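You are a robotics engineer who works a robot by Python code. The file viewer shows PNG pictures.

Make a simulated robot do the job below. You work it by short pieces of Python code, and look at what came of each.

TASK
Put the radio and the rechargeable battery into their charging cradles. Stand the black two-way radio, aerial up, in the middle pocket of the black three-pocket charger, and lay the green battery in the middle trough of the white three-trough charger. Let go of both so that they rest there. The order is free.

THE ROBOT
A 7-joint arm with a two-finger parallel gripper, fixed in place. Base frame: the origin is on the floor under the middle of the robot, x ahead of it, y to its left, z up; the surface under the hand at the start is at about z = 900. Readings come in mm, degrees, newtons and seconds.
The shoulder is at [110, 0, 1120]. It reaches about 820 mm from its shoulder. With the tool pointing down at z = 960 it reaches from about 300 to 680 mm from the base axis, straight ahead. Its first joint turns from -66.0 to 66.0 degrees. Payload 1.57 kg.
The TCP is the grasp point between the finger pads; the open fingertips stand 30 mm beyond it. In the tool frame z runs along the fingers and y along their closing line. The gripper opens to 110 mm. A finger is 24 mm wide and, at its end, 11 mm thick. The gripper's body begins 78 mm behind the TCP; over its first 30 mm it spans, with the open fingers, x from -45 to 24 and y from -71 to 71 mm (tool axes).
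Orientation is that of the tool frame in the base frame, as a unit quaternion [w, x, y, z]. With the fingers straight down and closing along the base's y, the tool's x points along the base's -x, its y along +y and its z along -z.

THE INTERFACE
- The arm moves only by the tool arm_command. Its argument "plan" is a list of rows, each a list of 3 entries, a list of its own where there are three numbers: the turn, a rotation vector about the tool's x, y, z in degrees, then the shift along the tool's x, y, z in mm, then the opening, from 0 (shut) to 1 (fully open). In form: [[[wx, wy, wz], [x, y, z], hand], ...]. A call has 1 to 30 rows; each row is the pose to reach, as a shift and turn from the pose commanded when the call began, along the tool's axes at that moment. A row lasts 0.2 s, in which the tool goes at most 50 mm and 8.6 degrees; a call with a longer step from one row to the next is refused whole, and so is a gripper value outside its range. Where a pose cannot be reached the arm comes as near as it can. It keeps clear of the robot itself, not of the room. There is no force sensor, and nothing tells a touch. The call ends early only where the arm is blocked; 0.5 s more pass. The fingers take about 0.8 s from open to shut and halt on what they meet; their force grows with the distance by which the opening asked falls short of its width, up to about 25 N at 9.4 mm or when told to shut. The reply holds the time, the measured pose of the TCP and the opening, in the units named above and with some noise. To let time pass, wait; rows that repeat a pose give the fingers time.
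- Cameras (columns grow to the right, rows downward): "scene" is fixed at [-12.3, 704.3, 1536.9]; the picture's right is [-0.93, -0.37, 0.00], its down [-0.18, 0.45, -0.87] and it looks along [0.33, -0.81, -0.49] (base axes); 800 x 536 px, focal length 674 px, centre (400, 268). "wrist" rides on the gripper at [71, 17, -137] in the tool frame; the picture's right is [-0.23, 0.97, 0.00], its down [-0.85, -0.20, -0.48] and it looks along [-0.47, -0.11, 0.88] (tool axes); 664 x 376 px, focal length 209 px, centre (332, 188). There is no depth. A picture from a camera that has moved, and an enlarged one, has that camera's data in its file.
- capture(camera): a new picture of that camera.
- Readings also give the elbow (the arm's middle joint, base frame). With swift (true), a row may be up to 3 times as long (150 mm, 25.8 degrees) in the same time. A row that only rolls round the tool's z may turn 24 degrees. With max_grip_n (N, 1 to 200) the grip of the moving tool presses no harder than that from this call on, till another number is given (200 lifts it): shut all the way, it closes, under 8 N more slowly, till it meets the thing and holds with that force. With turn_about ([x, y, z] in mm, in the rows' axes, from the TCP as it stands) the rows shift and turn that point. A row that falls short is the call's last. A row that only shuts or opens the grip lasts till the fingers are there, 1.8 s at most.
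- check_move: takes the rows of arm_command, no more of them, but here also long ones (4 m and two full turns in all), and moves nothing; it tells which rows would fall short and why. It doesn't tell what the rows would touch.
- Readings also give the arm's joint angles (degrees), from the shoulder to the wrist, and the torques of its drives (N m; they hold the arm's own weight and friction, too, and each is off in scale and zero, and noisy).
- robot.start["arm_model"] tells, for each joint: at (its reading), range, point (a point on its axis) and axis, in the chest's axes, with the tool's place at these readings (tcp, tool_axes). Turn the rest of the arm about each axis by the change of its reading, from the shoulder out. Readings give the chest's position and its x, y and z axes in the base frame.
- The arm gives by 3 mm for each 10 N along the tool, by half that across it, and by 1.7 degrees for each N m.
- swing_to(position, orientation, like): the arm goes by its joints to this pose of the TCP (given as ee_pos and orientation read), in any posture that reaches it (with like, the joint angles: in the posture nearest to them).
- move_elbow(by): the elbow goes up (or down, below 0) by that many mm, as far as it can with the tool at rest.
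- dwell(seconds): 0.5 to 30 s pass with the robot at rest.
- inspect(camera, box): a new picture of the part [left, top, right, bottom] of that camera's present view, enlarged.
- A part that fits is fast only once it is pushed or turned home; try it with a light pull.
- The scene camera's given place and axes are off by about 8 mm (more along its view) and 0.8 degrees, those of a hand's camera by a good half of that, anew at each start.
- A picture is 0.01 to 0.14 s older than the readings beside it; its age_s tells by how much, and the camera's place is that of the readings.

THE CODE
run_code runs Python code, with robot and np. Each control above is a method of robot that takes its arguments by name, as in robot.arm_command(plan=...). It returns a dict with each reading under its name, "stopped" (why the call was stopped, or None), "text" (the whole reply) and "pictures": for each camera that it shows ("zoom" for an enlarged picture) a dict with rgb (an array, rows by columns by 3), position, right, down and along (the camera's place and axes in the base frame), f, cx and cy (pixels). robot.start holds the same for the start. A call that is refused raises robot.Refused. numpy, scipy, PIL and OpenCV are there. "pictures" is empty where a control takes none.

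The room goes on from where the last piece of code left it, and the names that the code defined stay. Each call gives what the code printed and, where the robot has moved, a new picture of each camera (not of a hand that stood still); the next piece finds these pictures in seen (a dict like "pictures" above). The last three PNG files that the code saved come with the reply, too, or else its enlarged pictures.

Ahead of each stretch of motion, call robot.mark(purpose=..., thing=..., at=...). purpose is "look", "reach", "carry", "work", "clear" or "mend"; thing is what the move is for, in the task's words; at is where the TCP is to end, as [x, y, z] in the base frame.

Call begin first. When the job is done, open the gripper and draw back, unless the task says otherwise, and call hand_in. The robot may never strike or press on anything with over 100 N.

Request:
begin()

```text
The code runs in /workdir/runs/start0.
clock: 0.0
ee_pos: [409.6, 119.1, 1255.2]
orientation: [0.0, 0.0, 1.0, 0.0]
finger_gap: 110.4
joint angles: [-29.5, 8.7, 0.6, 77.3, -0.1, 94.0, 30.1]
joint torques: [-0.16, -6.13, -0.01, -4.02, -0.55, 0.02, 0.03]
elbow: [175.2, 37.9, 1448.0]
chest position: [110.6, -1.2, 1119.5]
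chest axes: [[1.0, 0.0, 0.0], [0.0, 1.0, 0.0], [0.0, 0.0, 1.0]]
at 0 s; pictures: scene, wrist
```

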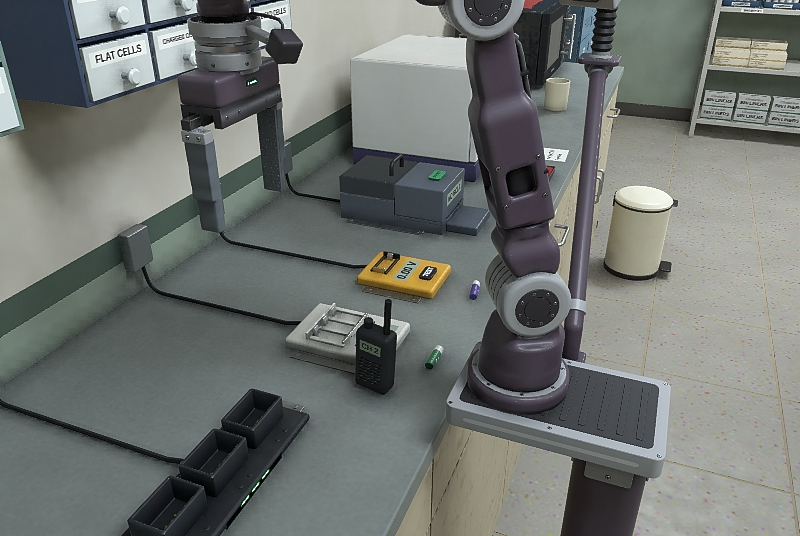

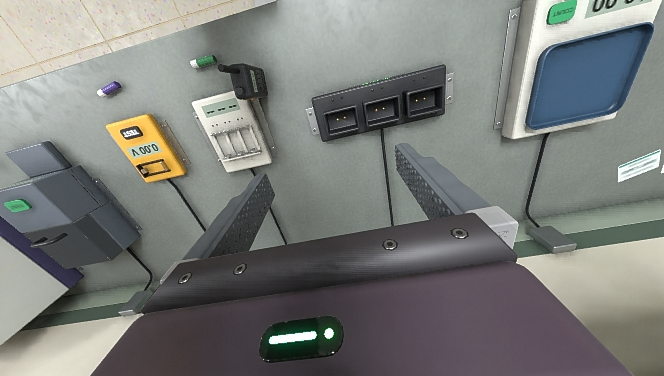

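```python
print({k:v for k,v in robot.start.items() if k!='pictures'})
for c,p in robot.start['pictures'].items():
    print(c,{k:v for k,v in p.items() if k!='rgb'})
from PIL import Image
def save(p,n): Image.fromarray(p['rgb']).save(n)
Z={}
def insp(cam,box,name):
    r=robot.inspect(camera=cam,box=box)
    p=r['pictures']['zoom']; Z[name]=p; save(p,name+'.png')
    print(name,p['rgb'].shape,{k:v for k,v in p.items() if k!='rgb'})
    return p
insp('scene',[275,280,465,410],'s1')
insp('scene',[115,370,345,536],'s2')
insp('wrist',[170,40,300,180],'w1')
```

```text
{'stopped': None, 'text': 'clock: 0.0\nee_pos: [409.6, 119.1, 1255.2]\norientation: [0.0, 0.0, 1.0, 0.0]\nfinger_gap: 110.4\njoint angles: [-29.5, 8.7, 0.6, 77.3, -0.1, 94.0, 30.1]\njoint torques: [-0.16, -6.13, -0.01, -4.02, -0.55, 0.02, 0.03]\nelbow: [175.2, 37.9, 1448.0]\nchest position: [110.6, -1.2, 1119.5]\nchest axes: [[1.0, 0.0, 0.0], [0.0, 1.0, 0.0], [0.0, 0.0, 1.0]]', 'clock': 0.0, 'ee_pos': [409.6, 119.1, 1255.2], 'orientation': [0.0, 0.0, 1.0, 0.0], 'finger_gap': 110.4, 'joint angles': [-29.5, 8.7, 0.6, 77.3, -0.1, 94.0, 30.1], 'joint torques': [-0.16, -6.13, -0.01, -4.02, -0.55, 0.02, 0.03], 'elbow': [175.2, 37.9, 1448.0], 'chest position': [110.6, -1.2, 1119.5], 'chest axes': [[1.0, 0.0, 0.0], [0.0, 1.0, 0.0], [0.0, 0.0, 1.0]], 'arm_model': {'at': [-29.51, 8.69, 0.55, 77.32, -0.1, 93.95, 30.09], 'range': [[-64.0, 64.0], [-84.0, 118.0], [-147.0, 147.0], [2.0, 147.0], [-164.0, 164.0], [-115.0, 115.0], [-172.0, 172.0]], 'point': [[0.0, 0.0, -114.0], [0.0, 0.0, 0.0], [13.3, 7.5, 99.8], [67.3, 38.4, 328.5], [133.0, 76.3, 360.7], [299.3, 118.9, 372.3], [299.3, 118.9, 308.3]], 'axis': [[0.0, 0.0, -1.0], [-0.4925, 0.8703, 0.0], [0.1315, 0.0744, 0.9885], [-0.5008, 0.8656, 0.0015], [0.8635, 0.4995, 0.0695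], [-0.5007, 0.8656, -0.0003], [0.0006, 0.0, -1.0]], 'slides': [False, False, False, False, False, False, False], 'tcp': [299.4, 118.9, 135.3], 'tool_axes': [[-1.0, 0.0007, -0.0006], [0.0007, 1.0, 0.0], [0.0006, 0.0, -1.0]]}}
scene {'position': array([ -12.3,  704.3, 1536.9]), 'right': array([-0.9276, -0.3735,  0.    ]), 'down': array([-0.1814,  0.4504, -0.8742]), 'along': array([ 0.3265, -0.8109, -0.4856]), 'f': 674.5, 'cx': 400.0, 'cy': 268.0, 'age_s': 0.031}
wrist {'position': array([ 335.9,  136.4, 1393.4]), 'right': array([0.2285, 0.9736, 0.0012]), 'down': array([ 0.8545, -0.201 ,  0.4789]), 'along': array([ 0.4665, -0.1084, -0.8779]), 'f': 208.9, 'cx': 332.0, 'cy': 188.0, 'age_s': 0.053}
s1 (536, 800, 3) {'position': array([ -12.3,  704.3, 1536.9]), 'right': array([-0.9276, -0.3735,  0.    ]), 'down': array([-0.1814,  0.4504, -0.8742]), 'along': array([ 0.3265, -0.8109, -0.4856]), 'f': 2781.0, 'cx': 523.7, 'cy': -49.5, 'age_s': 0.031}
s2 (536, 800, 3) {'position': array([ -12.3,  704.3, 1536.9]), 'right': array([-0.9276, -0.3735,  0.    ]), 'down': array([-0.1814,  0.4504, -0.8742]), 'along': array([ 0.3265, -0.8109, -0.4856]), 'f': 2177.9, 'cx': 948.9, 'cy': -329.3, 'age_s': 0.031}
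w1 (376, 664, 3) {'position': array([ 335.9,  136.4, 1393.4]), 'right': array([0.2285, 0.9736, 0.0012]), 'down': array([ 0.8545, -0.201 ,  0.4789]), 'along': array([ 0.4665, -0.1084, -0.8779]), 'f': 561.1, 'cx': 592.5, 'cy': 397.5, 'age_s': 0.053}
at 0 s; pictures: s1.png, s2.png, w1.png
```

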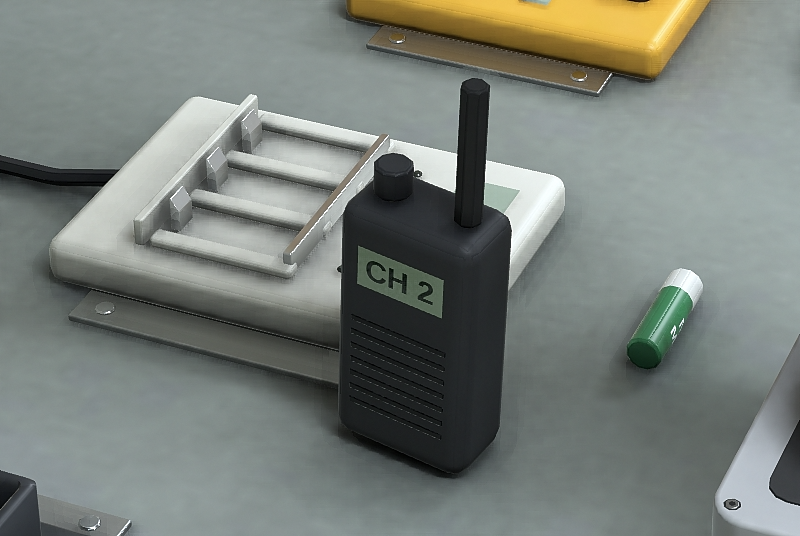

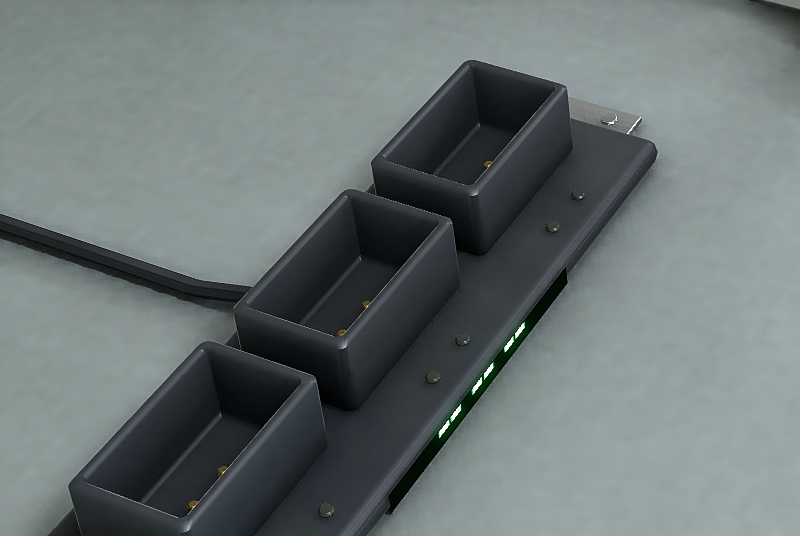

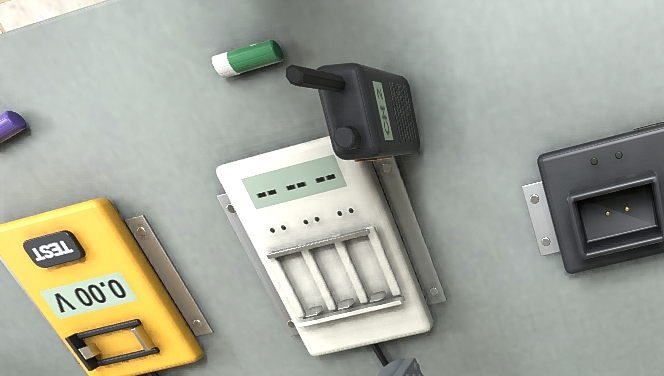

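```python
insp('wrist',[305,60,455,145],'w2')
insp('wrist',[180,48,280,104],'w3')
insp('wrist',[190,108,290,176],'w4')
```

```text
w2 (376, 664, 3) {'position': array([ 335.9,  136.4, 1393.4]), 'right': array([0.2285, 0.9736, 0.0012]), 'down': array([ 0.8545, -0.201 ,  0.4789]), 'along': array([ 0.4665, -0.1084, -0.8779]), 'f': 924.2, 'cx': 119.7, 'cy': 566.2, 'age_s': 0.053}
w3 (376, 664, 3) {'position': array([ 335.9,  136.4, 1393.4]), 'right': array([0.2285, 0.9736, 0.0012]), 'down': array([ 0.8545, -0.201 ,  0.4789]), 'along': array([ 0.4665, -0.1084, -0.8779]), 'f': 1387.3, 'cx': 1009.3, 'cy': 931.7, 'age_s': 0.053}
w4 (376, 664, 3) {'position': array([ 335.9,  136.4, 1393.4]), 'right': array([0.2285, 0.9736, 0.0012]), 'down': array([ 0.8545, -0.201 ,  0.4789]), 'along': array([ 0.4665, -0.1084, -0.8779]), 'f': 1155.3, 'cx': 840.7, 'cy': 442.4, 'age_s': 0.053}
at 0 s; pictures: w2.png, w3.png, w4.png
```

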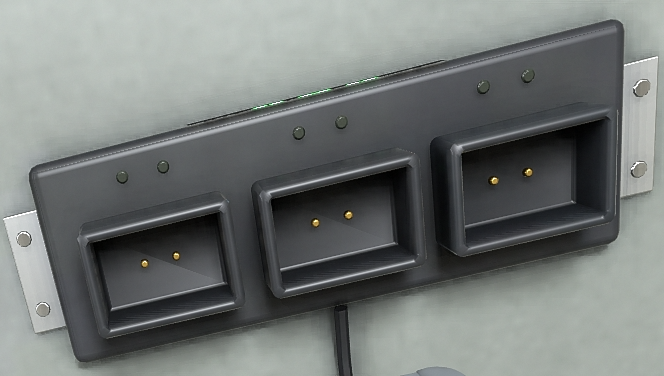

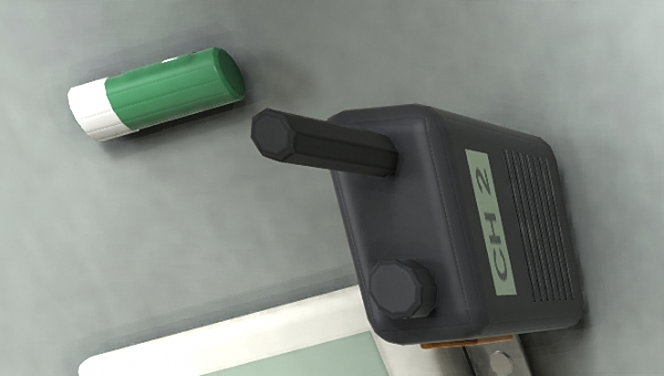

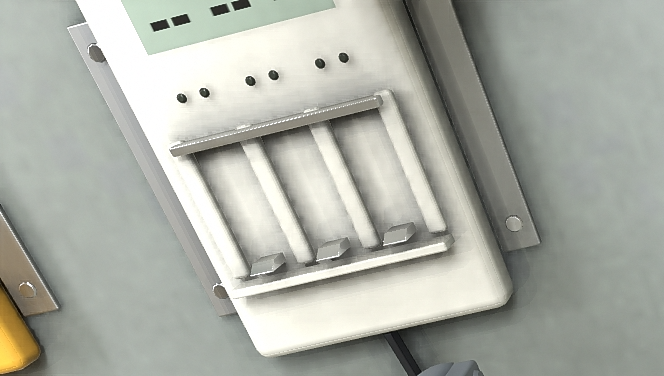

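```python
insp('scene',[400,330,470,380],'s3')
insp('scene',[285,290,385,365],'s4')
insp('scene',[335,290,435,400],'s5')
```

```text
s3 (536, 800, 3) {'position': array([ -12.3,  704.3, 1536.9]), 'right': array([-0.9276, -0.3735,  0.    ]), 'down': array([-0.1814,  0.4504, -0.8742]), 'along': array([ 0.3265, -0.8109, -0.4856]), 'f': 7230.5, 'cx': 24.8, 'cy': -664.6, 'age_s': 0.031}
s4 (536, 800, 3) {'position': array([ -12.3,  704.3, 1536.9]), 'right': array([-0.9276, -0.3735,  0.    ]), 'down': array([-0.1814,  0.4504, -0.8742]), 'along': array([ 0.3265, -0.8109, -0.4856]), 'f': 4820.3, 'cx': 864.5, 'cy': -157.2, 'age_s': 0.031}
s5 (536, 800, 3) {'position': array([ -12.3,  704.3, 1536.9]), 'right': array([-0.9276, -0.3735,  0.    ]), 'down': array([-0.1814,  0.4504, -0.8742]), 'along': array([ 0.3265, -0.8109, -0.4856]), 'f': 3286.6, 'cx': 473.1, 'cy': -107.2, 'age_s': 0.031}
at 0 s; pictures: s3.png, s4.png, s5.png
```

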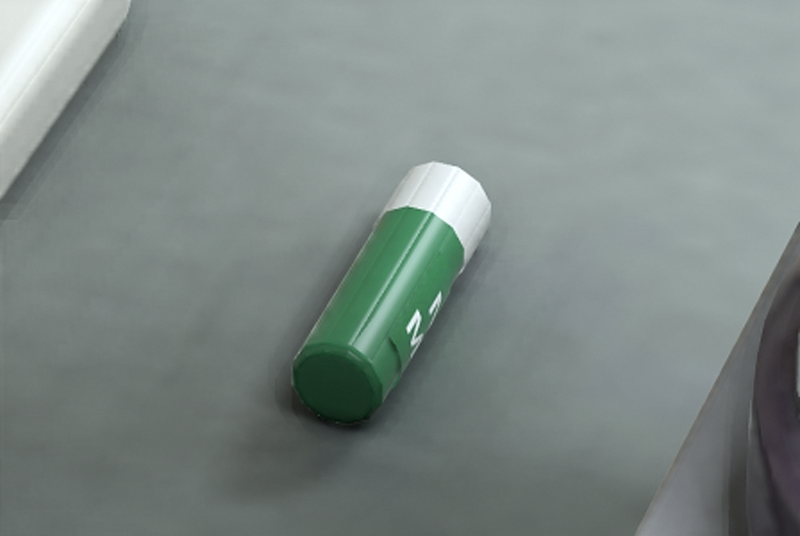

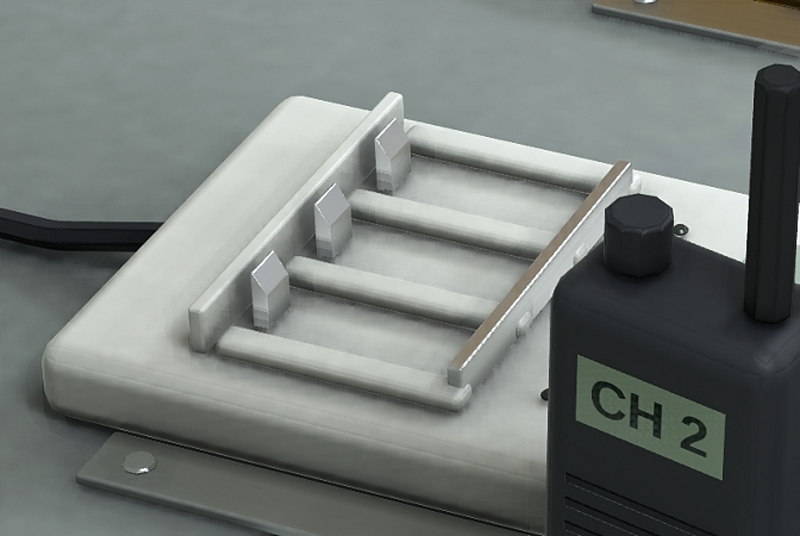

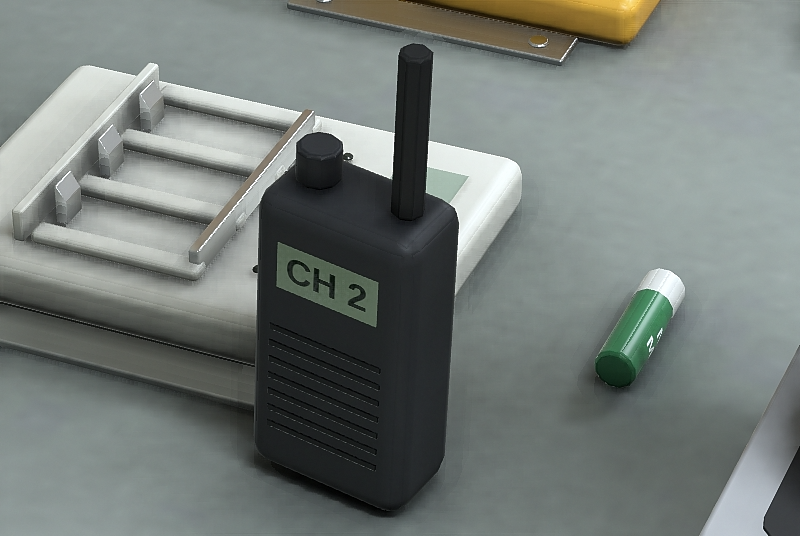

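```python
from scipy.spatial.transform import Rotation as Rot
from scipy.optimize import least_squares
np.set_printoptions(precision=1,suppress=True,linewidth=150)
def ray(p,u,v):
    d=p['along']+p['right']*(u-p['cx'])/p['f']+p['down']*(v-p['cy'])/p['f']
    return np.array(p['position']),d/np.linalg.norm(d)
def tri(rs):
    A=np.zeros((3,3));b=np.zeros(3)
    for o,d in rs:
        M=np.eye(3)-np.outer(d,d);A+=M;b+=M@o
    X=np.linalg.solve(A,b)
    return X,[np.linalg.norm(np.cross(X-o,d)) for o,d in rs]
def onz(p,u,v,z):
    o,d=ray(p,u,v);return o+d*(z-o[2])/d[2]
def proj(p,X):
    d=np.array(X)-p['position'];z=d@p['along']
    return np.array([p['cx']+p['f']*(d@p['right'])/z,p['cy']+p['f']*(d@p['down'])/z])
F={'ant':[('w3',272,134),('s5',415,50)],'knob':[('w3',393,290),('s5',319,143)],
'batg':[('w3',232,72),('s3',336,385)],
'pinm1':[('w2',316,222),('s2',367,305)],'pinm2':[('w2',349,215),('s2',341,333)],
'ledm1':[('w2',299,132),('s2',463,341)],'ledm2':[('w2',341,122),('s2',433,377)],
'ledl1':[('w2',122,177),('s2',578,195)],'ledl2':[('w2',163,167),('s2',553,227)],
'ledr1':[('w2',484,87),('s2',327,510)],
'boltb':[('w2',24,238),('s2',609,119)],'boltw':[('w4',513,223),('s4',139,463)],
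'bolty1':[('w1',196,326),('s1',398,38)],'bolty2':[('w1',141,231),('s1',579,76)]}
for k,o in F.items():
    X,e=tri([ray(Z[n],u,v) for n,u,v in o]);print(k,X,np.array(e))
insp('scene',[175,120,305,245],'s6')
insp('wrist',[190,130,480,300],'w5')
```

```text
ant [ 293.4  -13.2 1053.9] [0.7 0.7]
knob [ 326.   -18.6 1011.6] [0.8 0.8]
batg [256.6 -84.  903.3] [0.5 0.5]
pinm1 [426.1 215.6 913.4] [0.8 0.8]
pinm2 [426.5 231.7 913.8] [0.9 0.9]
ledm1 [384.6 213.7 908.6] [0.7 0.7]
ledm2 [384.9 233.6 909.1] [0.7 0.7]
ledl1 [384.8 127.3 908.6] [0.9 0.9]
ledl2 [384.8 147.5 908.6] [0.7 0.7]
ledr1 [384.9 299.6 909.8] [0.3 0.3]
boltb [402.4  71.9 899.6] [0.9 0.9]
boltw [459.1 -39.8 898.7] [1.2 1.2]
bolty1 [ 440.4 -271.   895.8] [0.9 0.9]
bolty2 [ 350.7 -264.5  900.4] [1.1 1.1]
s6 (536, 800, 3) {'position': array([ -12.3,  704.3, 1536.9]), 'right': array([-0.9, -0.4,  0. ]), 'down': array([-0.2,  0.5, -0.9]), 'along': array([ 0.3, -0.8, -0.5]), 'f': 2892.2, 'cx': 1086.1, 'cy': 634.6, 'age_s': 0.031}
w5 (376, 664, 3) {'position': array([ 335.9,  136.4, 1393.4]), 'right': array([0.2, 1. , 0. ]), 'down': array([ 0.9, -0.2,  0.5]), 'along': array([ 0.5, -0.1, -0.9]), 'f': 462.1, 'cx': 325.4, 'cy': 128.3, 'age_s': 0.053}
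at 0 s; pictures: s6.png, w5.png
```

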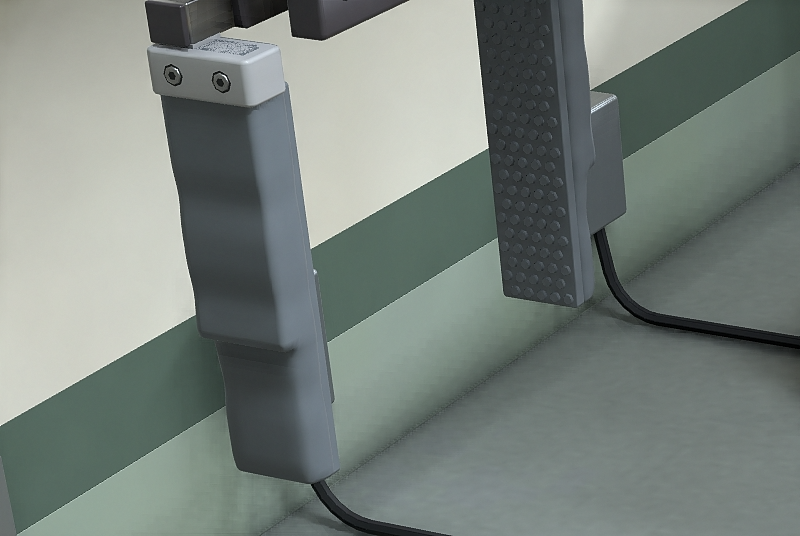

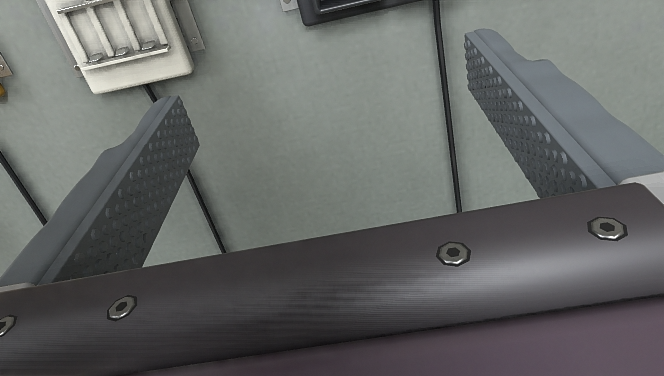

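```python
np.set_printoptions(precision=2,suppress=True,linewidth=150)
for sx in (-1,1):
  for sy in (-1,1):
    X=np.array([409.6+12*sx,119.1+55.2*sy,1225.2])
    print(X,proj(Z['w5'],X),proj(Z['s6'],X))
insp('wrist',[240,160,300,215],'w6')
insp('wrist',[375,130,435,185],'w7')
insp('scene',[190,165,300,240],'s7')
```

```text
[ 397.6   63.9 1225.2] [183.26  95.06] [579.08 309.95]
[ 397.6  174.3 1225.2] [461.6   33.26] [348.79 470.45]
[ 421.6   63.9 1225.2] [204.37 145.44] [504.7  297.58]
[ 421.6  174.3 1225.2] [467.1   90.69] [267.7  454.81]
w6 (376, 664, 3) {'position': array([ 335.9,  136.4, 1393.4]), 'right': array([0.23, 0.97, 0.  ]), 'down': array([ 0.85, -0.2 ,  0.48]), 'along': array([ 0.47, -0.11, -0.88]), 'f': 1428.4, 'cx': 755.9, 'cy': 191.4, 'age_s': 0.053}
w7 (376, 664, 3) {'position': array([ 335.9,  136.4, 1393.4]), 'right': array([0.23, 0.97, 0.  ]), 'down': array([ 0.85, -0.2 ,  0.48]), 'along': array([ 0.47, -0.11, -0.88]), 'f': 1428.4, 'cx': -167.1, 'cy': 396.5, 'age_s': 0.053}
s7 (536, 800, 3) {'position': array([ -12.3,  704.3, 1536.9]), 'right': array([-0.93, -0.37,  0.  ]), 'down': array([-0.18,  0.45, -0.87]), 'along': array([ 0.33, -0.81, -0.49]), 'f': 4820.3, 'cx': 1507.7, 'cy': 736.1, 'age_s': 0.031}
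at 0 s; pictures: w6.png, w7.png, s7.png
```

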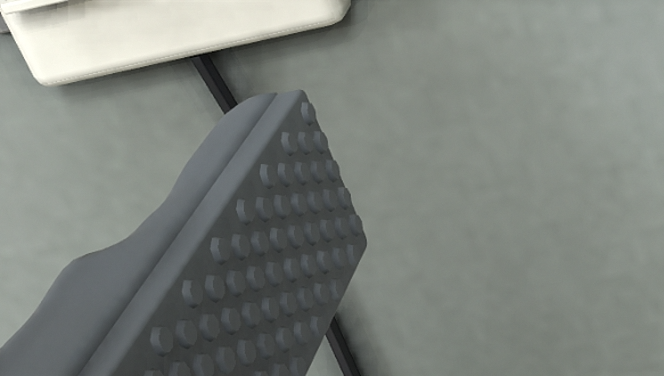

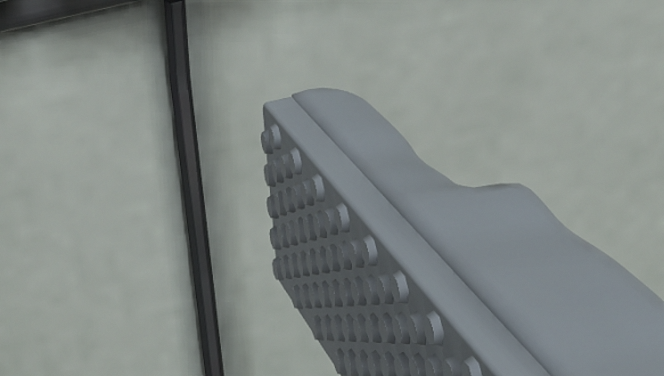

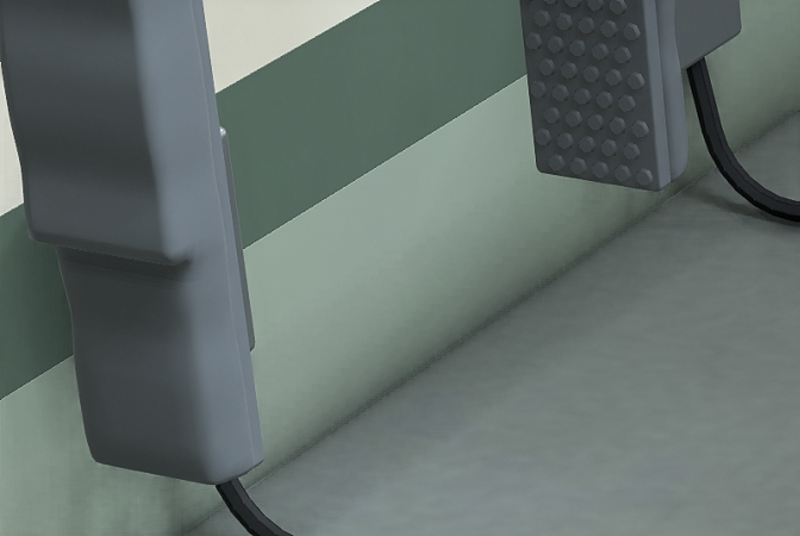

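```python
np.set_printoptions(precision=4,suppress=True,linewidth=150)
for i in range(5):
    r=robot.capture(camera='wrist');p=r['pictures']['wrist']
    print(r.get('ee_pos'),r.get('orientation'),r.get('clock'),p['position'],p['right'],p['along'])
print(r['text'])
def q2R(q): return Rot.from_quat([q[1],q[2],q[3],q[0]]).as_matrix()
R0=np.diag([-1.,1,-1])
def Ry(yaw): return Rot.from_euler('z',yaw,degrees=True).as_matrix()@R0
cmdP=np.array([409.6,119.1,1255.2]);cmdR=R0.copy()
def row(P,R,h,P0=None,R0_=None):
    P0=cmdP if P0 is None else P0; R0_=cmdR if R0_ is None else R0_
    return [list(map(float,Rot.from_matrix(R0_.T@R).as_rotvec(degrees=True))),list(map(float,R0_.T@(np.array(P)-P0))),float(h)]
print(robot.check_move(plan=[row([310,-16,1100],Ry(-8),.7),row([310,-16,990],Ry(-8),.7),row([310,-16,1080],Ry(-8),.7),row([426,223,1080],Ry(90),.7),row([426,223,1000],Ry(90),.7),row([426,223,1110],Ry(90),.7),row([253,-108,1050],Ry(85),.7),row([253,-108,930],Ry(85),.7)])['text'])
```

```text
None None None [ 335.9  136.4 1393.4] [0.2285 0.9736 0.0012] [ 0.4665 -0.1084 -0.8779]
None None None [ 335.9  136.4 1393.4] [0.2285 0.9736 0.0012] [ 0.4665 -0.1084 -0.8779]
None None None [ 335.9  136.4 1393.4] [0.2285 0.9736 0.0012] [ 0.4665 -0.1084 -0.8779]
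None None None [ 335.9  136.4 1393.4] [0.2285 0.9736 0.0012] [ 0.4665 -0.1084 -0.8779]
None None None [ 335.9  136.4 1393.4] [0.2285 0.9736 0.0012] [ 0.4665 -0.1084 -0.8779]
taken
would fall short: row 8 (row 8: joint 4 at its end (1 is at the shoulder); short by 115.0 mm and 0.0 degrees; no clear posture reaches the last pose from here; it does with the tool turned by [-10.0, 11.0, 0.0] degrees about the base axes)
at 0 s; pictures: scene, wrist
```

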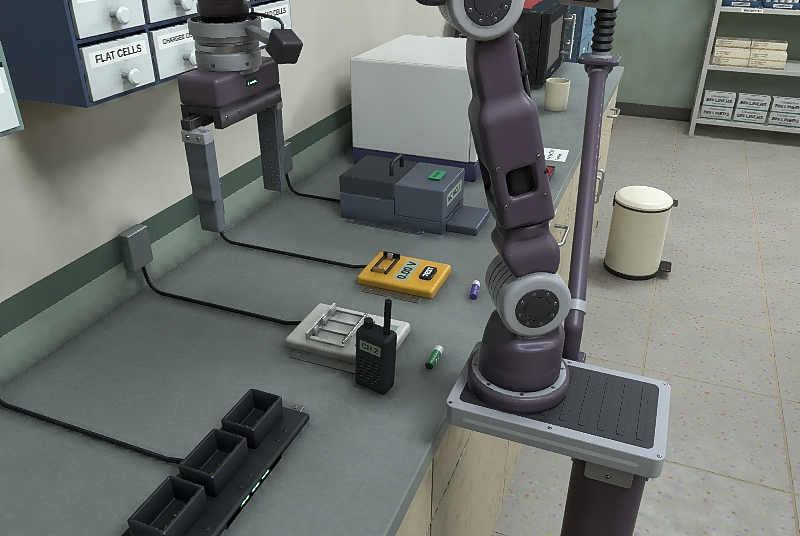

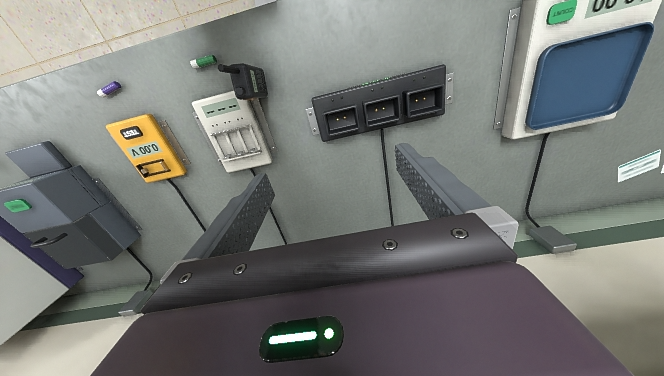

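```python
np.set_printoptions(precision=2,suppress=True,linewidth=150)
am=robot.start['arm_model']
def fk(q):
    T=np.eye(4);pts=[]
    for i in range(7):
        a=np.array(am['axis'][i]);p=np.array(am['point'][i])
        pts.append((T@np.r_[p,1])[:3]+[110,0,1120])
        R=Rot.from_rotvec(a/np.linalg.norm(a)*np.radians(q[i]-am['at'][i])).as_matrix()
        M=np.eye(4);M[:3,:3]=R;M[:3,3]=p-R@p;T=T@M
    return (T@np.r_[am['tcp'],1])[:3]+[110,0,1120],T[:3,:3]@np.array(am['tool_axes']).T,pts
for q4 in (140,145,147):
    q=list(am['at']);q[3]=q4
    print(q4,np.linalg.norm(fk(q)[2][5]-[110,0,1120]))
def tilt(R,rx,ry): return Rot.from_rotvec([rx,ry,0],degrees=True).as_matrix()@R
for rx,ry in [(0,8),(0,12),(0,16),(10,0),(15,0),(20,0),(25,0),(5,5),(8,8),(10,5),(15,5),(-10,11),(10,11)]:
    R=tilt(Ry(85),rx,ry)
    tip=np.array([253,-108,901.]);P=tip-R[:,2]*30
    W=P-R[:,2]*237
    t=robot.check_move(plan=[row([330,-60,1110],Ry(85),.7),row(P-R[:,2]*60,R,.4),row(P,R,.4)])['text']
    print(rx,ry,W,round(np.linalg.norm(W-[110,0,1120])),t)
```

```text
140 267.9644632171058
145 247.00543263414218
147 238.6112323542315
0 8 [ 290.16 -108.   1165.4 ] 215 every row is in reach
0 12 [ 308.51 -108.   1162.17] 230 every row is in reach
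0 16 [ 326.6  -108.   1157.66] 245 every row is in reach
10 0 [ 253.   -154.36 1163.94] 215 every row is in reach
15 0 [ 253.  -177.1 1158.9] 231 every row is in reach
20 0 [ 253.   -199.32 1151.9 ] 247 every row is in reach
25 0 [ 253.   -220.84 1142.98] 264 every row is in reach
5 5 [ 276.24 -131.24 1165.97] 217 every row is in reach
8 8 [ 290.04 -145.04 1162.81] 235 every row is in reach
10 5 [ 276.15 -154.31 1162.93] 231 every row is in reach
15 5 [ 276.01 -177.02 1157.9 ] 246 every row is in reach
-10 11 [ 303.69  -61.92 1159.06] 207 every row is in reach
10 11 [ 303.69 -154.08 1159.06] 251 every row is in reach
at 0 s; pictures: scene, wrist
```

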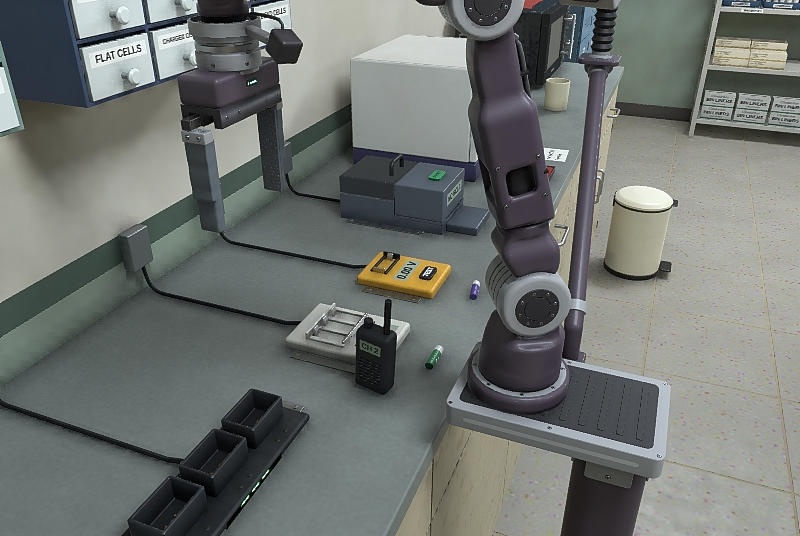

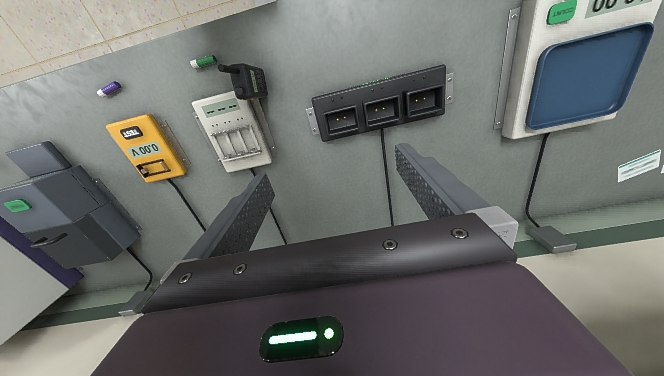

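```python
for rx,ry in [(0,0),(0,2),(0,4),(0,6),(3,0),(5,0),(7,0),(3,3),(-5,0),(-10,0)]:
    R=tilt(Ry(85),rx,ry)
    tip=np.array([253,-108,901.]);P=tip-R[:,2]*30
    W=P-R[:,2]*237
    t=robot.check_move(plan=[row([330,-60,1110],Ry(85),.7),row(P-R[:,2]*60,R,.4),row(P,R,.4)])['text']
    print(rx,ry,W,round(np.linalg.norm(W-[110,0,1120])),t)
print(am['point'])
insp('wrist',[212,55,277,105],'w8')
insp('scene',[345,310,410,400],'s8')
```

```text
0 0 [ 253. -108. 1168.] 186 would fall short: row 3 (row 3: joint 4, 7 at its end (1 is at the shoulder); short by 38.0 mm and 0.0 degrees; no clear posture reaches the last pose from here; it does with the tool turned by [-10.0, 11.0, 0.0] degrees about the base axes)
0 2 [ 262.32 -108.   1167.84] 193 would fall short: row 3 (row 3: joint 4, 7 at its end (1 is at the shoulder); short by 11.0 mm and 0.0 degrees; another posture of the arm reaches the last pose)
0 4 [ 271.62 -108.   1167.35] 200 every row is in reach
0 6 [ 280.91 -108.   1166.54] 207 every row is in reach
3 0 [ 253.   -121.97 1167.63] 194 would fall short: row 3 (row 3: joint 4, 7 at its end (1 is at the shoulder); short by 19.0 mm and 0.0 degrees; another posture of the arm reaches the last pose)
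5 0 [ 253.   -131.27 1166.98] 200 every row is in reach
7 0 [ 253.   -140.54 1166.01] 206 every row is in reach
3 3 [ 266.97 -121.97 1167.27] 204 every row is in reach
-5 0 [ 253.    -84.73 1166.98] 173 would fall short: row 2, 3 (row 2: joint 4 at its end (1 is at the shoulder); short by 60.0 mm and 2.0 degrees; no clear posture reaches the last pose from here; it does with the tool turned by [-10.0, 11.0, -1.0] degrees about the base axes)
-10 0 [ 253.    -61.64 1163.94] 162 would fall short: row 2, 3 (row 2: joint 4 at its end (1 is at the shoulder); short by 67.0 mm and 5.0 degrees; no clear posture reaches the last pose from here; it does with the tool turned by [1.0, 15.0, -3.0] degrees about the base axes)
[[0.0, 0.0, -114.0], [0.0, 0.0, 0.0], [13.3, 7.5, 99.8], [67.3, 38.4, 328.5], [133.0, 76.3, 360.7], [299.3, 118.9, 372.3], [299.3, 118.9, 308.3]]
w8 (376, 664, 3) {'position': array([ 335.9,  136.4, 1393.4]), 'right': array([0.23, 0.97, 0.  ]), 'down': array([ 0.85, -0.2 ,  0.48]), 'along': array([ 0.47, -0.11, -0.88]), 'f': 1571.2, 'cx': 990.0, 'cy': 1000.2, 'age_s': 0.053}
s8 (536, 800, 3) {'position': array([ -12.3,  704.3, 1536.9]), 'right': array([-0.93, -0.37,  0.  ]), 'down': array([-0.18,  0.45, -0.87]), 'along': array([ 0.33, -0.81, -0.49]), 'f': 4017.0, 'cx': 534.0, 'cy': -250.1, 'age_s': 0.031}
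at 0 s; pictures: scene, wrist, w8.png, s8.png
```

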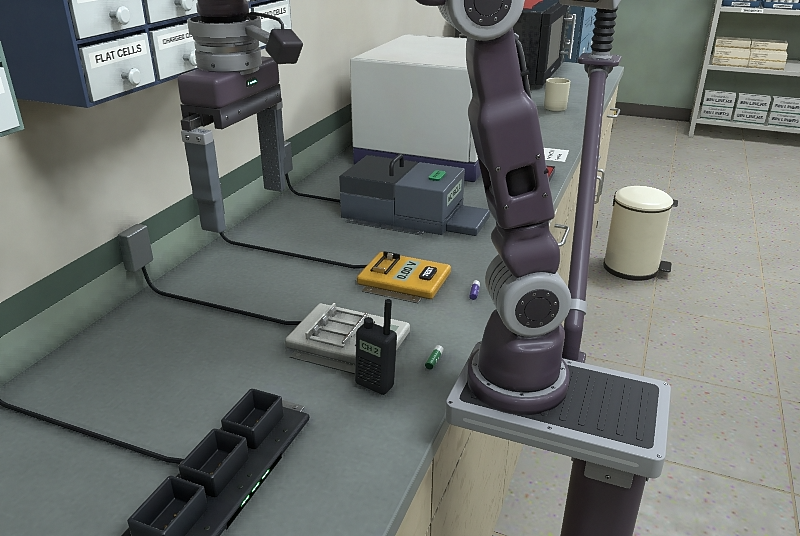

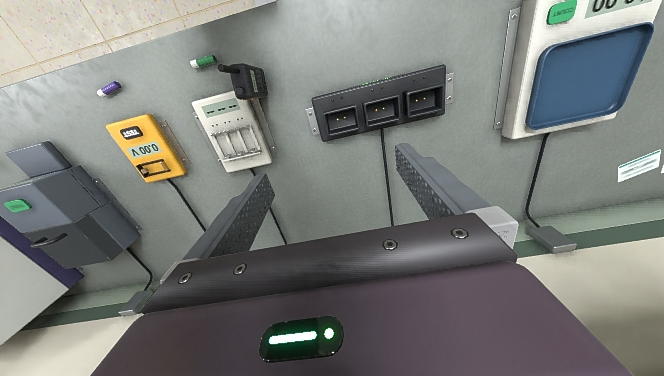

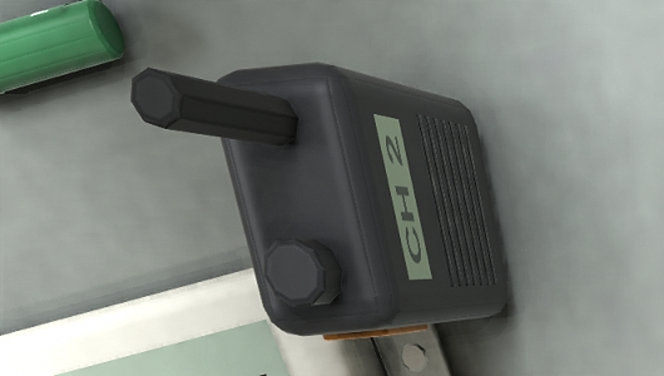

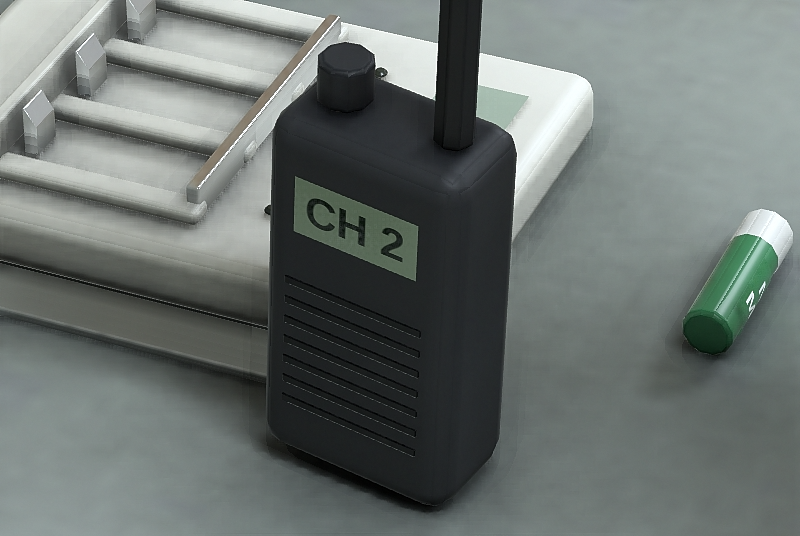

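```python
F.update({'TL':[('s8',295,176),('w8',409,279)],'TR':[('s8',418,225),('w8',374,114)],'BR':[('s8',416,281),('w8',398,119)],'BL':[('s8',294,231),('w8',432,279)],
'gTL':[('s8',286,276),('w8',451,286)],'gTR':[('s8',421,333),('w8',419,116)],'gBL':[('s8',283,394),('w8',496,285)],'gBR':[('s8',415,454),('w8',466,125)]})
for k in ['TL','TR','BR','BL','gTL','gTR','gBL','gBR']:
    X,e=tri([ray(Z[n],u,v) for n,u,v in F[k]]);print(k,X,np.array(e))
insp('wrist',[352,88,412,134],'w9')
insp('scene',[165,415,265,505],'s9')
```

```text
TL [332.76  -2.85 985.42] [0.81 0.81]
TR [298.93   2.42 983.78] [0.6 0.6]
BR [299.73   2.13 967.22] [0.68 0.68]
BL [333.79  -3.07 968.93] [0.68 0.68]
gTL [336.47  -3.65 954.55] [0.84 0.84]
gTR [298.8    2.51 952.37] [0.4 0.4]
gBL [338.75  -3.36 918.14] [0.46 0.46]
gBR [300.63   2.76 915.63] [0.58 0.58]
w9 (376, 664, 3) {'position': array([ 335.9,  136.4, 1393.4]), 'right': array([0.23, 0.97, 0.  ]), 'down': array([ 0.85, -0.2 ,  0.48]), 'along': array([ 0.47, -0.11, -0.88]), 'f': 1707.8, 'cx': -76.7, 'cy': 817.4, 'age_s': 0.053}
s9 (536, 800, 3) {'position': array([ -12.3,  704.3, 1536.9]), 'right': array([-0.93, -0.37,  0.  ]), 'down': array([-0.18,  0.45, -0.87]), 'along': array([ 0.33, -0.81, -0.49]), 'f': 4017.0, 'cx': 1501.8, 'cy': -875.5, 'age_s': 0.031}
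at 0 s; pictures: w9.png, s9.png
```

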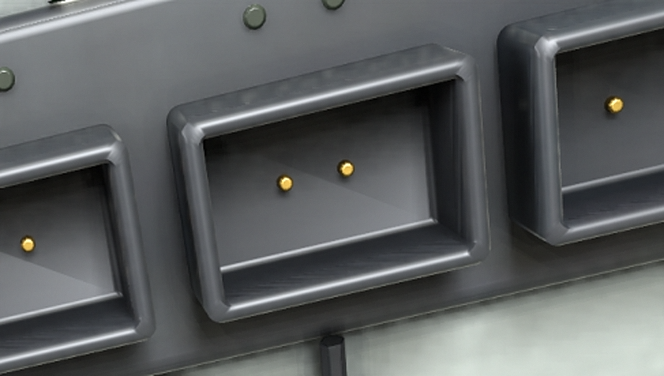

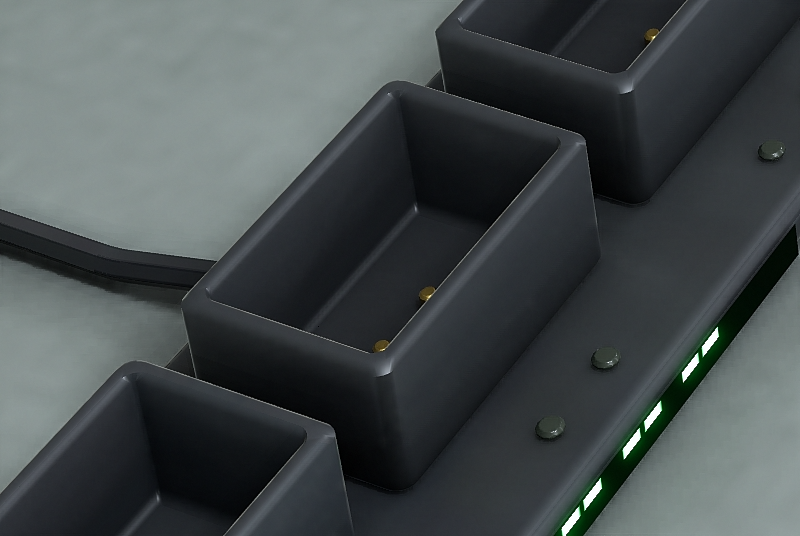

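```python
F.update({'p+-':[('s9',399,94),('w9',220,308)],'p--':[('s9',560,141),('w9',203,138)],'p-+':[('s9',388,355),('w9',462,78)],'p++':[('s9',205,293),('w9',475,248)],
'pinm1':[('s9',427,293),('w9',285,183.5)],'pinm2':[('s9',382,346),('w9',346,169)],'pfloor':[('s9',416,208),('w9',222,270)]})
XX={}
for k in F:
    X,e=tri([ray(Z[n],u,v) for n,u,v in F[k]]);XX[k]=X
    if k[0]=='p':print(k,X,np.array(e))
ux=(XX['TL']-XX['TR'])+(XX['BL']-XX['BR'])+(XX['gTL']-XX['gTR'])+(XX['gBL']-XX['gBR']);ux/=np.linalg.norm(ux)
uz=XX['TL']+XX['TR']-XX['gBL']-XX['gBR'];uz/=np.linalg.norm(uz)
uy=np.cross(uz,ux);uy/=np.linalg.norm(uy);ux=np.cross(uy,uz)
Rr=np.c_[ux,uy,uz];print(Rr)
O=(XX['TL']+XX['TR'])/2-uy*16
for k in ['ant','knob','TL','TR','gBL','gBR']:print(k,Rr.T@(XX[k]-O))
import cv2
def draw(p,segs,name,pts=(),scale=1):
    im=p['rgb'].copy()
    im=np.clip(255*(im/255.)**0.7,0,255).astype(np.uint8)
    if scale!=1: im=cv2.resize(im,None,fx=scale,fy=scale,interpolation=cv2.INTER_CUBIC)
    for s in segs:
        a,b=s[0],s[1];col=s[2] if len(s)>2 else (255,0,0)
        cv2.line(im,tuple((proj(p,a)*16*scale).astype(int)),tuple((proj(p,b)*16*scale).astype(int)),col,1,cv2.LINE_AA,4)
    for a in pts: cv2.circle(im,tuple((proj(p,a)*16*scale).astype(int)),48,(0,255,255),1,cv2.LINE_AA,4)
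    Image.fromarray(im).save(name)
def box(O,R,lo,hi,col=(255,0,0)):
    import itertools
    c=list(itertools.product(*zip(lo,hi)));S=[]
    for i,a in enumerate(c):
        for b in c[i+1:]:
            if sum(x!=y for x,y in zip(a,b))==1:S.append((O+R@np.array(a),O+R@np.array(b),col))
    return S
S=box(O,Rr,(-27,-16,-87),(27,16,16))
draw(Z['s8'],S,'o1.png');draw(Z['w8'],S,'o2.png')
print(O)
```

```text
pinm1 [426.65 215.28 913.33] [0.9 0.9]
pinm2 [426.54 231.4  913.54] [0.75 0.75]
p+- [447.93 190.22 939.82] [0.36 0.36]
p-- [405.64 191.98 942.89] [0.65 0.65]
p-+ [405.43 254.91 942.03] [0.7 0.7]
p++ [447.26 255.26 943.  ] [0.48 0.48]
pfloor [444.41 195.33 913.01] [0.18 0.18]
[[ 0.99  0.16 -0.06]
 [-0.16  0.99  0.  ]
 [ 0.06  0.01  1.  ]]
ant [-16.2    0.16  70.45]
knob [14.43 -0.32 26.39]
TL [17.14 16.04 -0.14]
TR [-17.14  15.96   0.14]
gBL [ 19.35  15.96 -67.66]
gBR [-19.35  16.04 -68.  ]
[313.35 -16.02 984.48]
at 0 s; pictures: o1.png, o2.png
```

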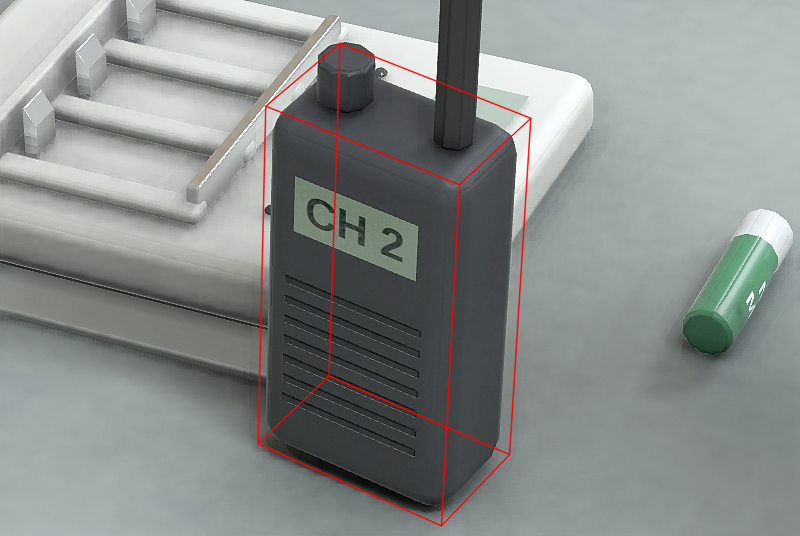

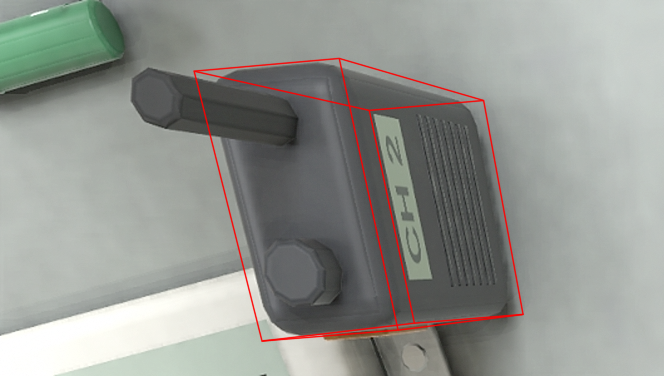

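```python
from scipy.spatial.transform import Slerp
LOG=[]
def path(wps,v=40,w=7.5,blend=40,nmin=3):
    # wps: list of (P,R,h); rounded corners, eased ends
    W=[(cmdP.copy(),cmdR.copy(),cmdH)]+[(np.array(P,float),R,h) for P,R,h in wps]
    V=np.array([np.r_[P,Rot.from_matrix(cmdR.T@R).as_rotvec(degrees=True),h] for P,R,h in W])
    pts=[V[0]]
    for i in range(1,len(V)-1):
        l0=np.linalg.norm(V[i,:3]-V[i-1,:3]);l1=np.linalg.norm(V[i+1,:3]-V[i,:3])
        a=V[i]+(V[i-1]-V[i])*min(.5,blend/max(l0,1e-6));b=V[i]+(V[i+1]-V[i])*min(.5,blend/max(l1,1e-6))
        for t in np.linspace(0,1,15):pts.append((1-t)**2*a+2*t*(1-t)*V[i]+t*t*b)
    pts.append(V[-1]);pts=np.array(pts)
    d=np.diff(pts,axis=0)
    c=np.maximum(np.maximum(np.linalg.norm(d[:,:3],axis=1)/v,np.linalg.norm(d[:,3:6],axis=1)/w),1e-6)
    s=np.r_[0,np.cumsum(c)];L=s[-1]
    n=max(nmin,int(np.ceil(L+2.2)))
    sp=np.ones(n)
    if n>=6: sp[0]=.35;sp[1]=.75;sp[-1]=.2;sp[-2]=.5;sp[-3]=.8
    elif n>=3: sp[0]=.6;sp[-1]=.4
    while L/sp.sum()>1.0: sp=np.insert(sp,len(sp)//2,1.)
    ss=np.cumsum(sp)/sp.sum()*L
    Q=np.array([np.interp(ss,s,pts[:,j]) for j in range(7)]).T
    return [[list(map(float,q[3:6])),list(map(float,cmdR.T@(q[:3]-cmdP))),float(np.clip(q[6],0,1))] for q in Q],W[-1]
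def go(wps,dry=False,extra=None,**k):
    global cmdP,cmdR,cmdH,last
    kw={a:k.pop(a) for a in list(k) if a in('max_grip_n',)}
    rows,end=path(wps,**k)
    if extra: rows+=[[rows[-1][0],rows[-1][1],float(h)] for h in extra]; end=(end[0],end[1],extra[-1])
    t=robot.check_move(plan=rows)['text'];print(len(rows),'rows;',t)
    if dry or 'every row is in reach' not in t: return None
    r=robot.arm_command(plan=rows,**kw);last=r
    cmdP,cmdR,cmdH=end[0].copy(),end[1].copy(),end[2]
    rep(r);return r
def rep(r):
    Rm=q2R(r['orientation'])
    print('t',r['clock'],'stopped',r['stopped'],'pos',r['ee_pos'],'err',np.array(r['ee_pos'])-cmdP,'rot err',Rot.from_matrix(Rm@cmdR.T).as_rotvec(degrees=True),'gap',r['finger_gap'])
    print(' q',r['joint angles'],'tq',r['joint torques'])
    LOG.append((cmdP.copy(),cmdR.copy(),{k:v for k,v in r.items() if k!='pictures'}))
cmdH=1.0
Rg=np.c_[-ux,uy,-uz];Pg=O+uz*8
pre=Pg+uz*100
robot.mark(purpose='reach',thing='black two-way radio',at=[float(x) for x in Pg])
r=go([(pre+uz*45,Rg,.68),(pre,Rg,.64)])
print({k:v for k,v in r['pictures']['wrist'].items() if k!='rgb'})
```

```text
9 rows; every row is in reach
t 2.2 stopped None pos [306.6, -17.9, 1091.3] err [-0.63 -2.02 -1.01] rot err [-0.08 -0.19 -0.2 ] gap 70.2
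 q [-20.1, -10.5, -8.9, 138.3, -3.3, 48.7, 22.5] tq [0.21, -2.31, 0.3, -3.24, -0.55, -0.07, 0.08]
Traceback (most recent call last):
  File "code11", line 45, in <module>
    print({k:v for k,v in r['pictures']['wrist'].items() if k!='rgb'})
                          ~~~~~~~~~~~~~^^^^^^^^^
KeyError: 'wrist'
at 2 s; pictures: scene, wrist
```

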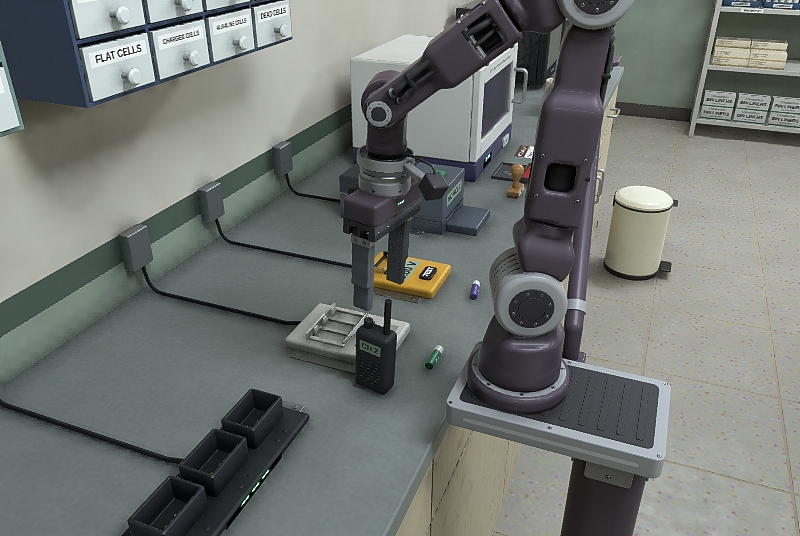

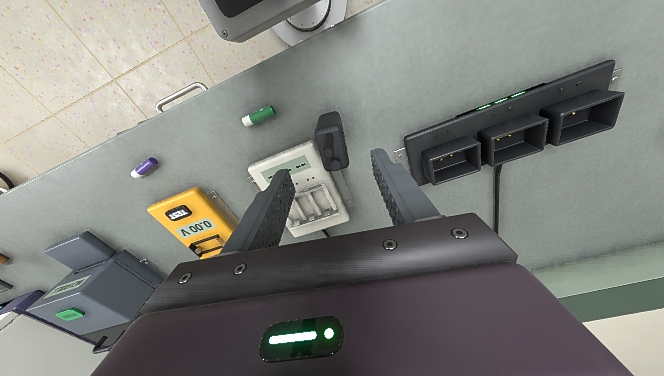

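```python
def insp(cam,box,name,show=False):
    r=robot.inspect(camera=cam,box=box)
    p=dict(r['pictures']['zoom']);p['cam']=cam;p['k']=len(LOG); Z[name]=p; save(p,name+'.png')
    if show: print(name,{k:v for k,v in p.items() if k!='rgb'})
    return p
for n,p in Z.items(): p['cam']='wrist' if n[0]=='w' else 'scene';p['k']=0
insp('wrist',[270,100,400,180],'wa1',True)
insp('wrist',[228,92,298,140],'wa2')
insp('wrist',[262,165,362,240],'wa3')
Rm=q2R(r['orientation']);p=Z['wa1']
print(Rm.T@(p['position']-r['ee_pos']),Rm.T@p['right']*100,Rm.T@p['along']*100)
print(r['text'])
```

```text
wa1 {'position': array([ 230.5,   10.9, 1224.7]), 'right': array([0.38, 0.93, 0.02]), 'down': array([ 0.78, -0.33,  0.53]), 'along': array([ 0.49, -0.18, -0.85]), 'f': 982.0, 'cx': 317.9, 'cy': 413.6, 'age_s': 0.044, 'cam': 'wrist', 'k': 1}
[  71.63   17.21 -137.8 ] [-22.58  97.42   0.13] [-46.6  -10.91  87.8 ]
clock: 2.2
ee_pos: [306.6, -17.9, 1091.3]
orientation: [0.03, 0.08, 0.996, 0.001]
finger_gap: 70.2
joint angles: [-20.1, -10.5, -8.9, 138.3, -3.3, 48.7, 22.5]
joint torques: [0.21, -2.31, 0.3, -3.24, -0.55, -0.07, 0.08]
elbow: [79.4, -16.3, 1453.4]
joints allow a turn about the tool's z of: [160.0, -210.0]
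chest position: [110.6, -1.2, 1119.5]
chest axes: [[1.0, 0.0, 0.0], [0.0, 1.0, 0.0], [0.0, 0.0, 1.0]]
at 2 s; pictures: wa1.png, wa2.png, wa3.png
```

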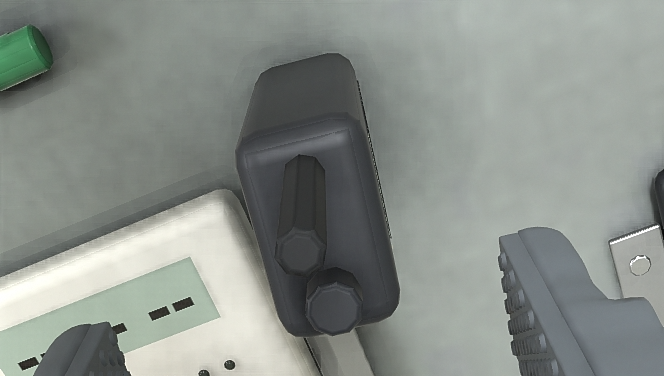

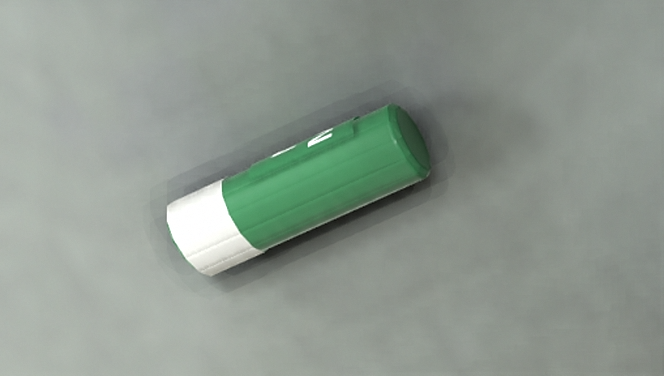

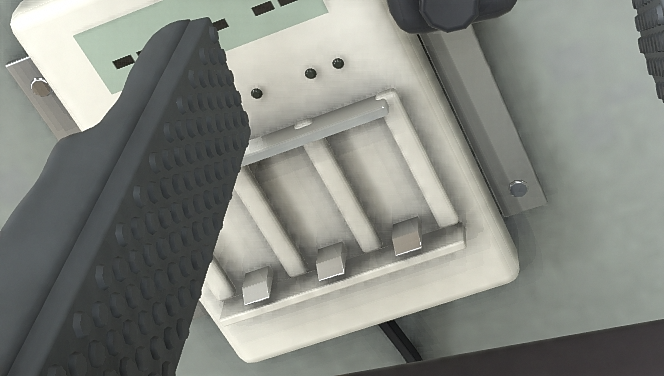

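```python
insp('wrist',[420,85,560,185],'wa4')
insp('scene',[335,240,425,325],'sa1')
insp('wrist',[225,140,365,245],'wa5')
```

```text
at 2 s; pictures: wa4.png, sa1.png, wa5.png
```

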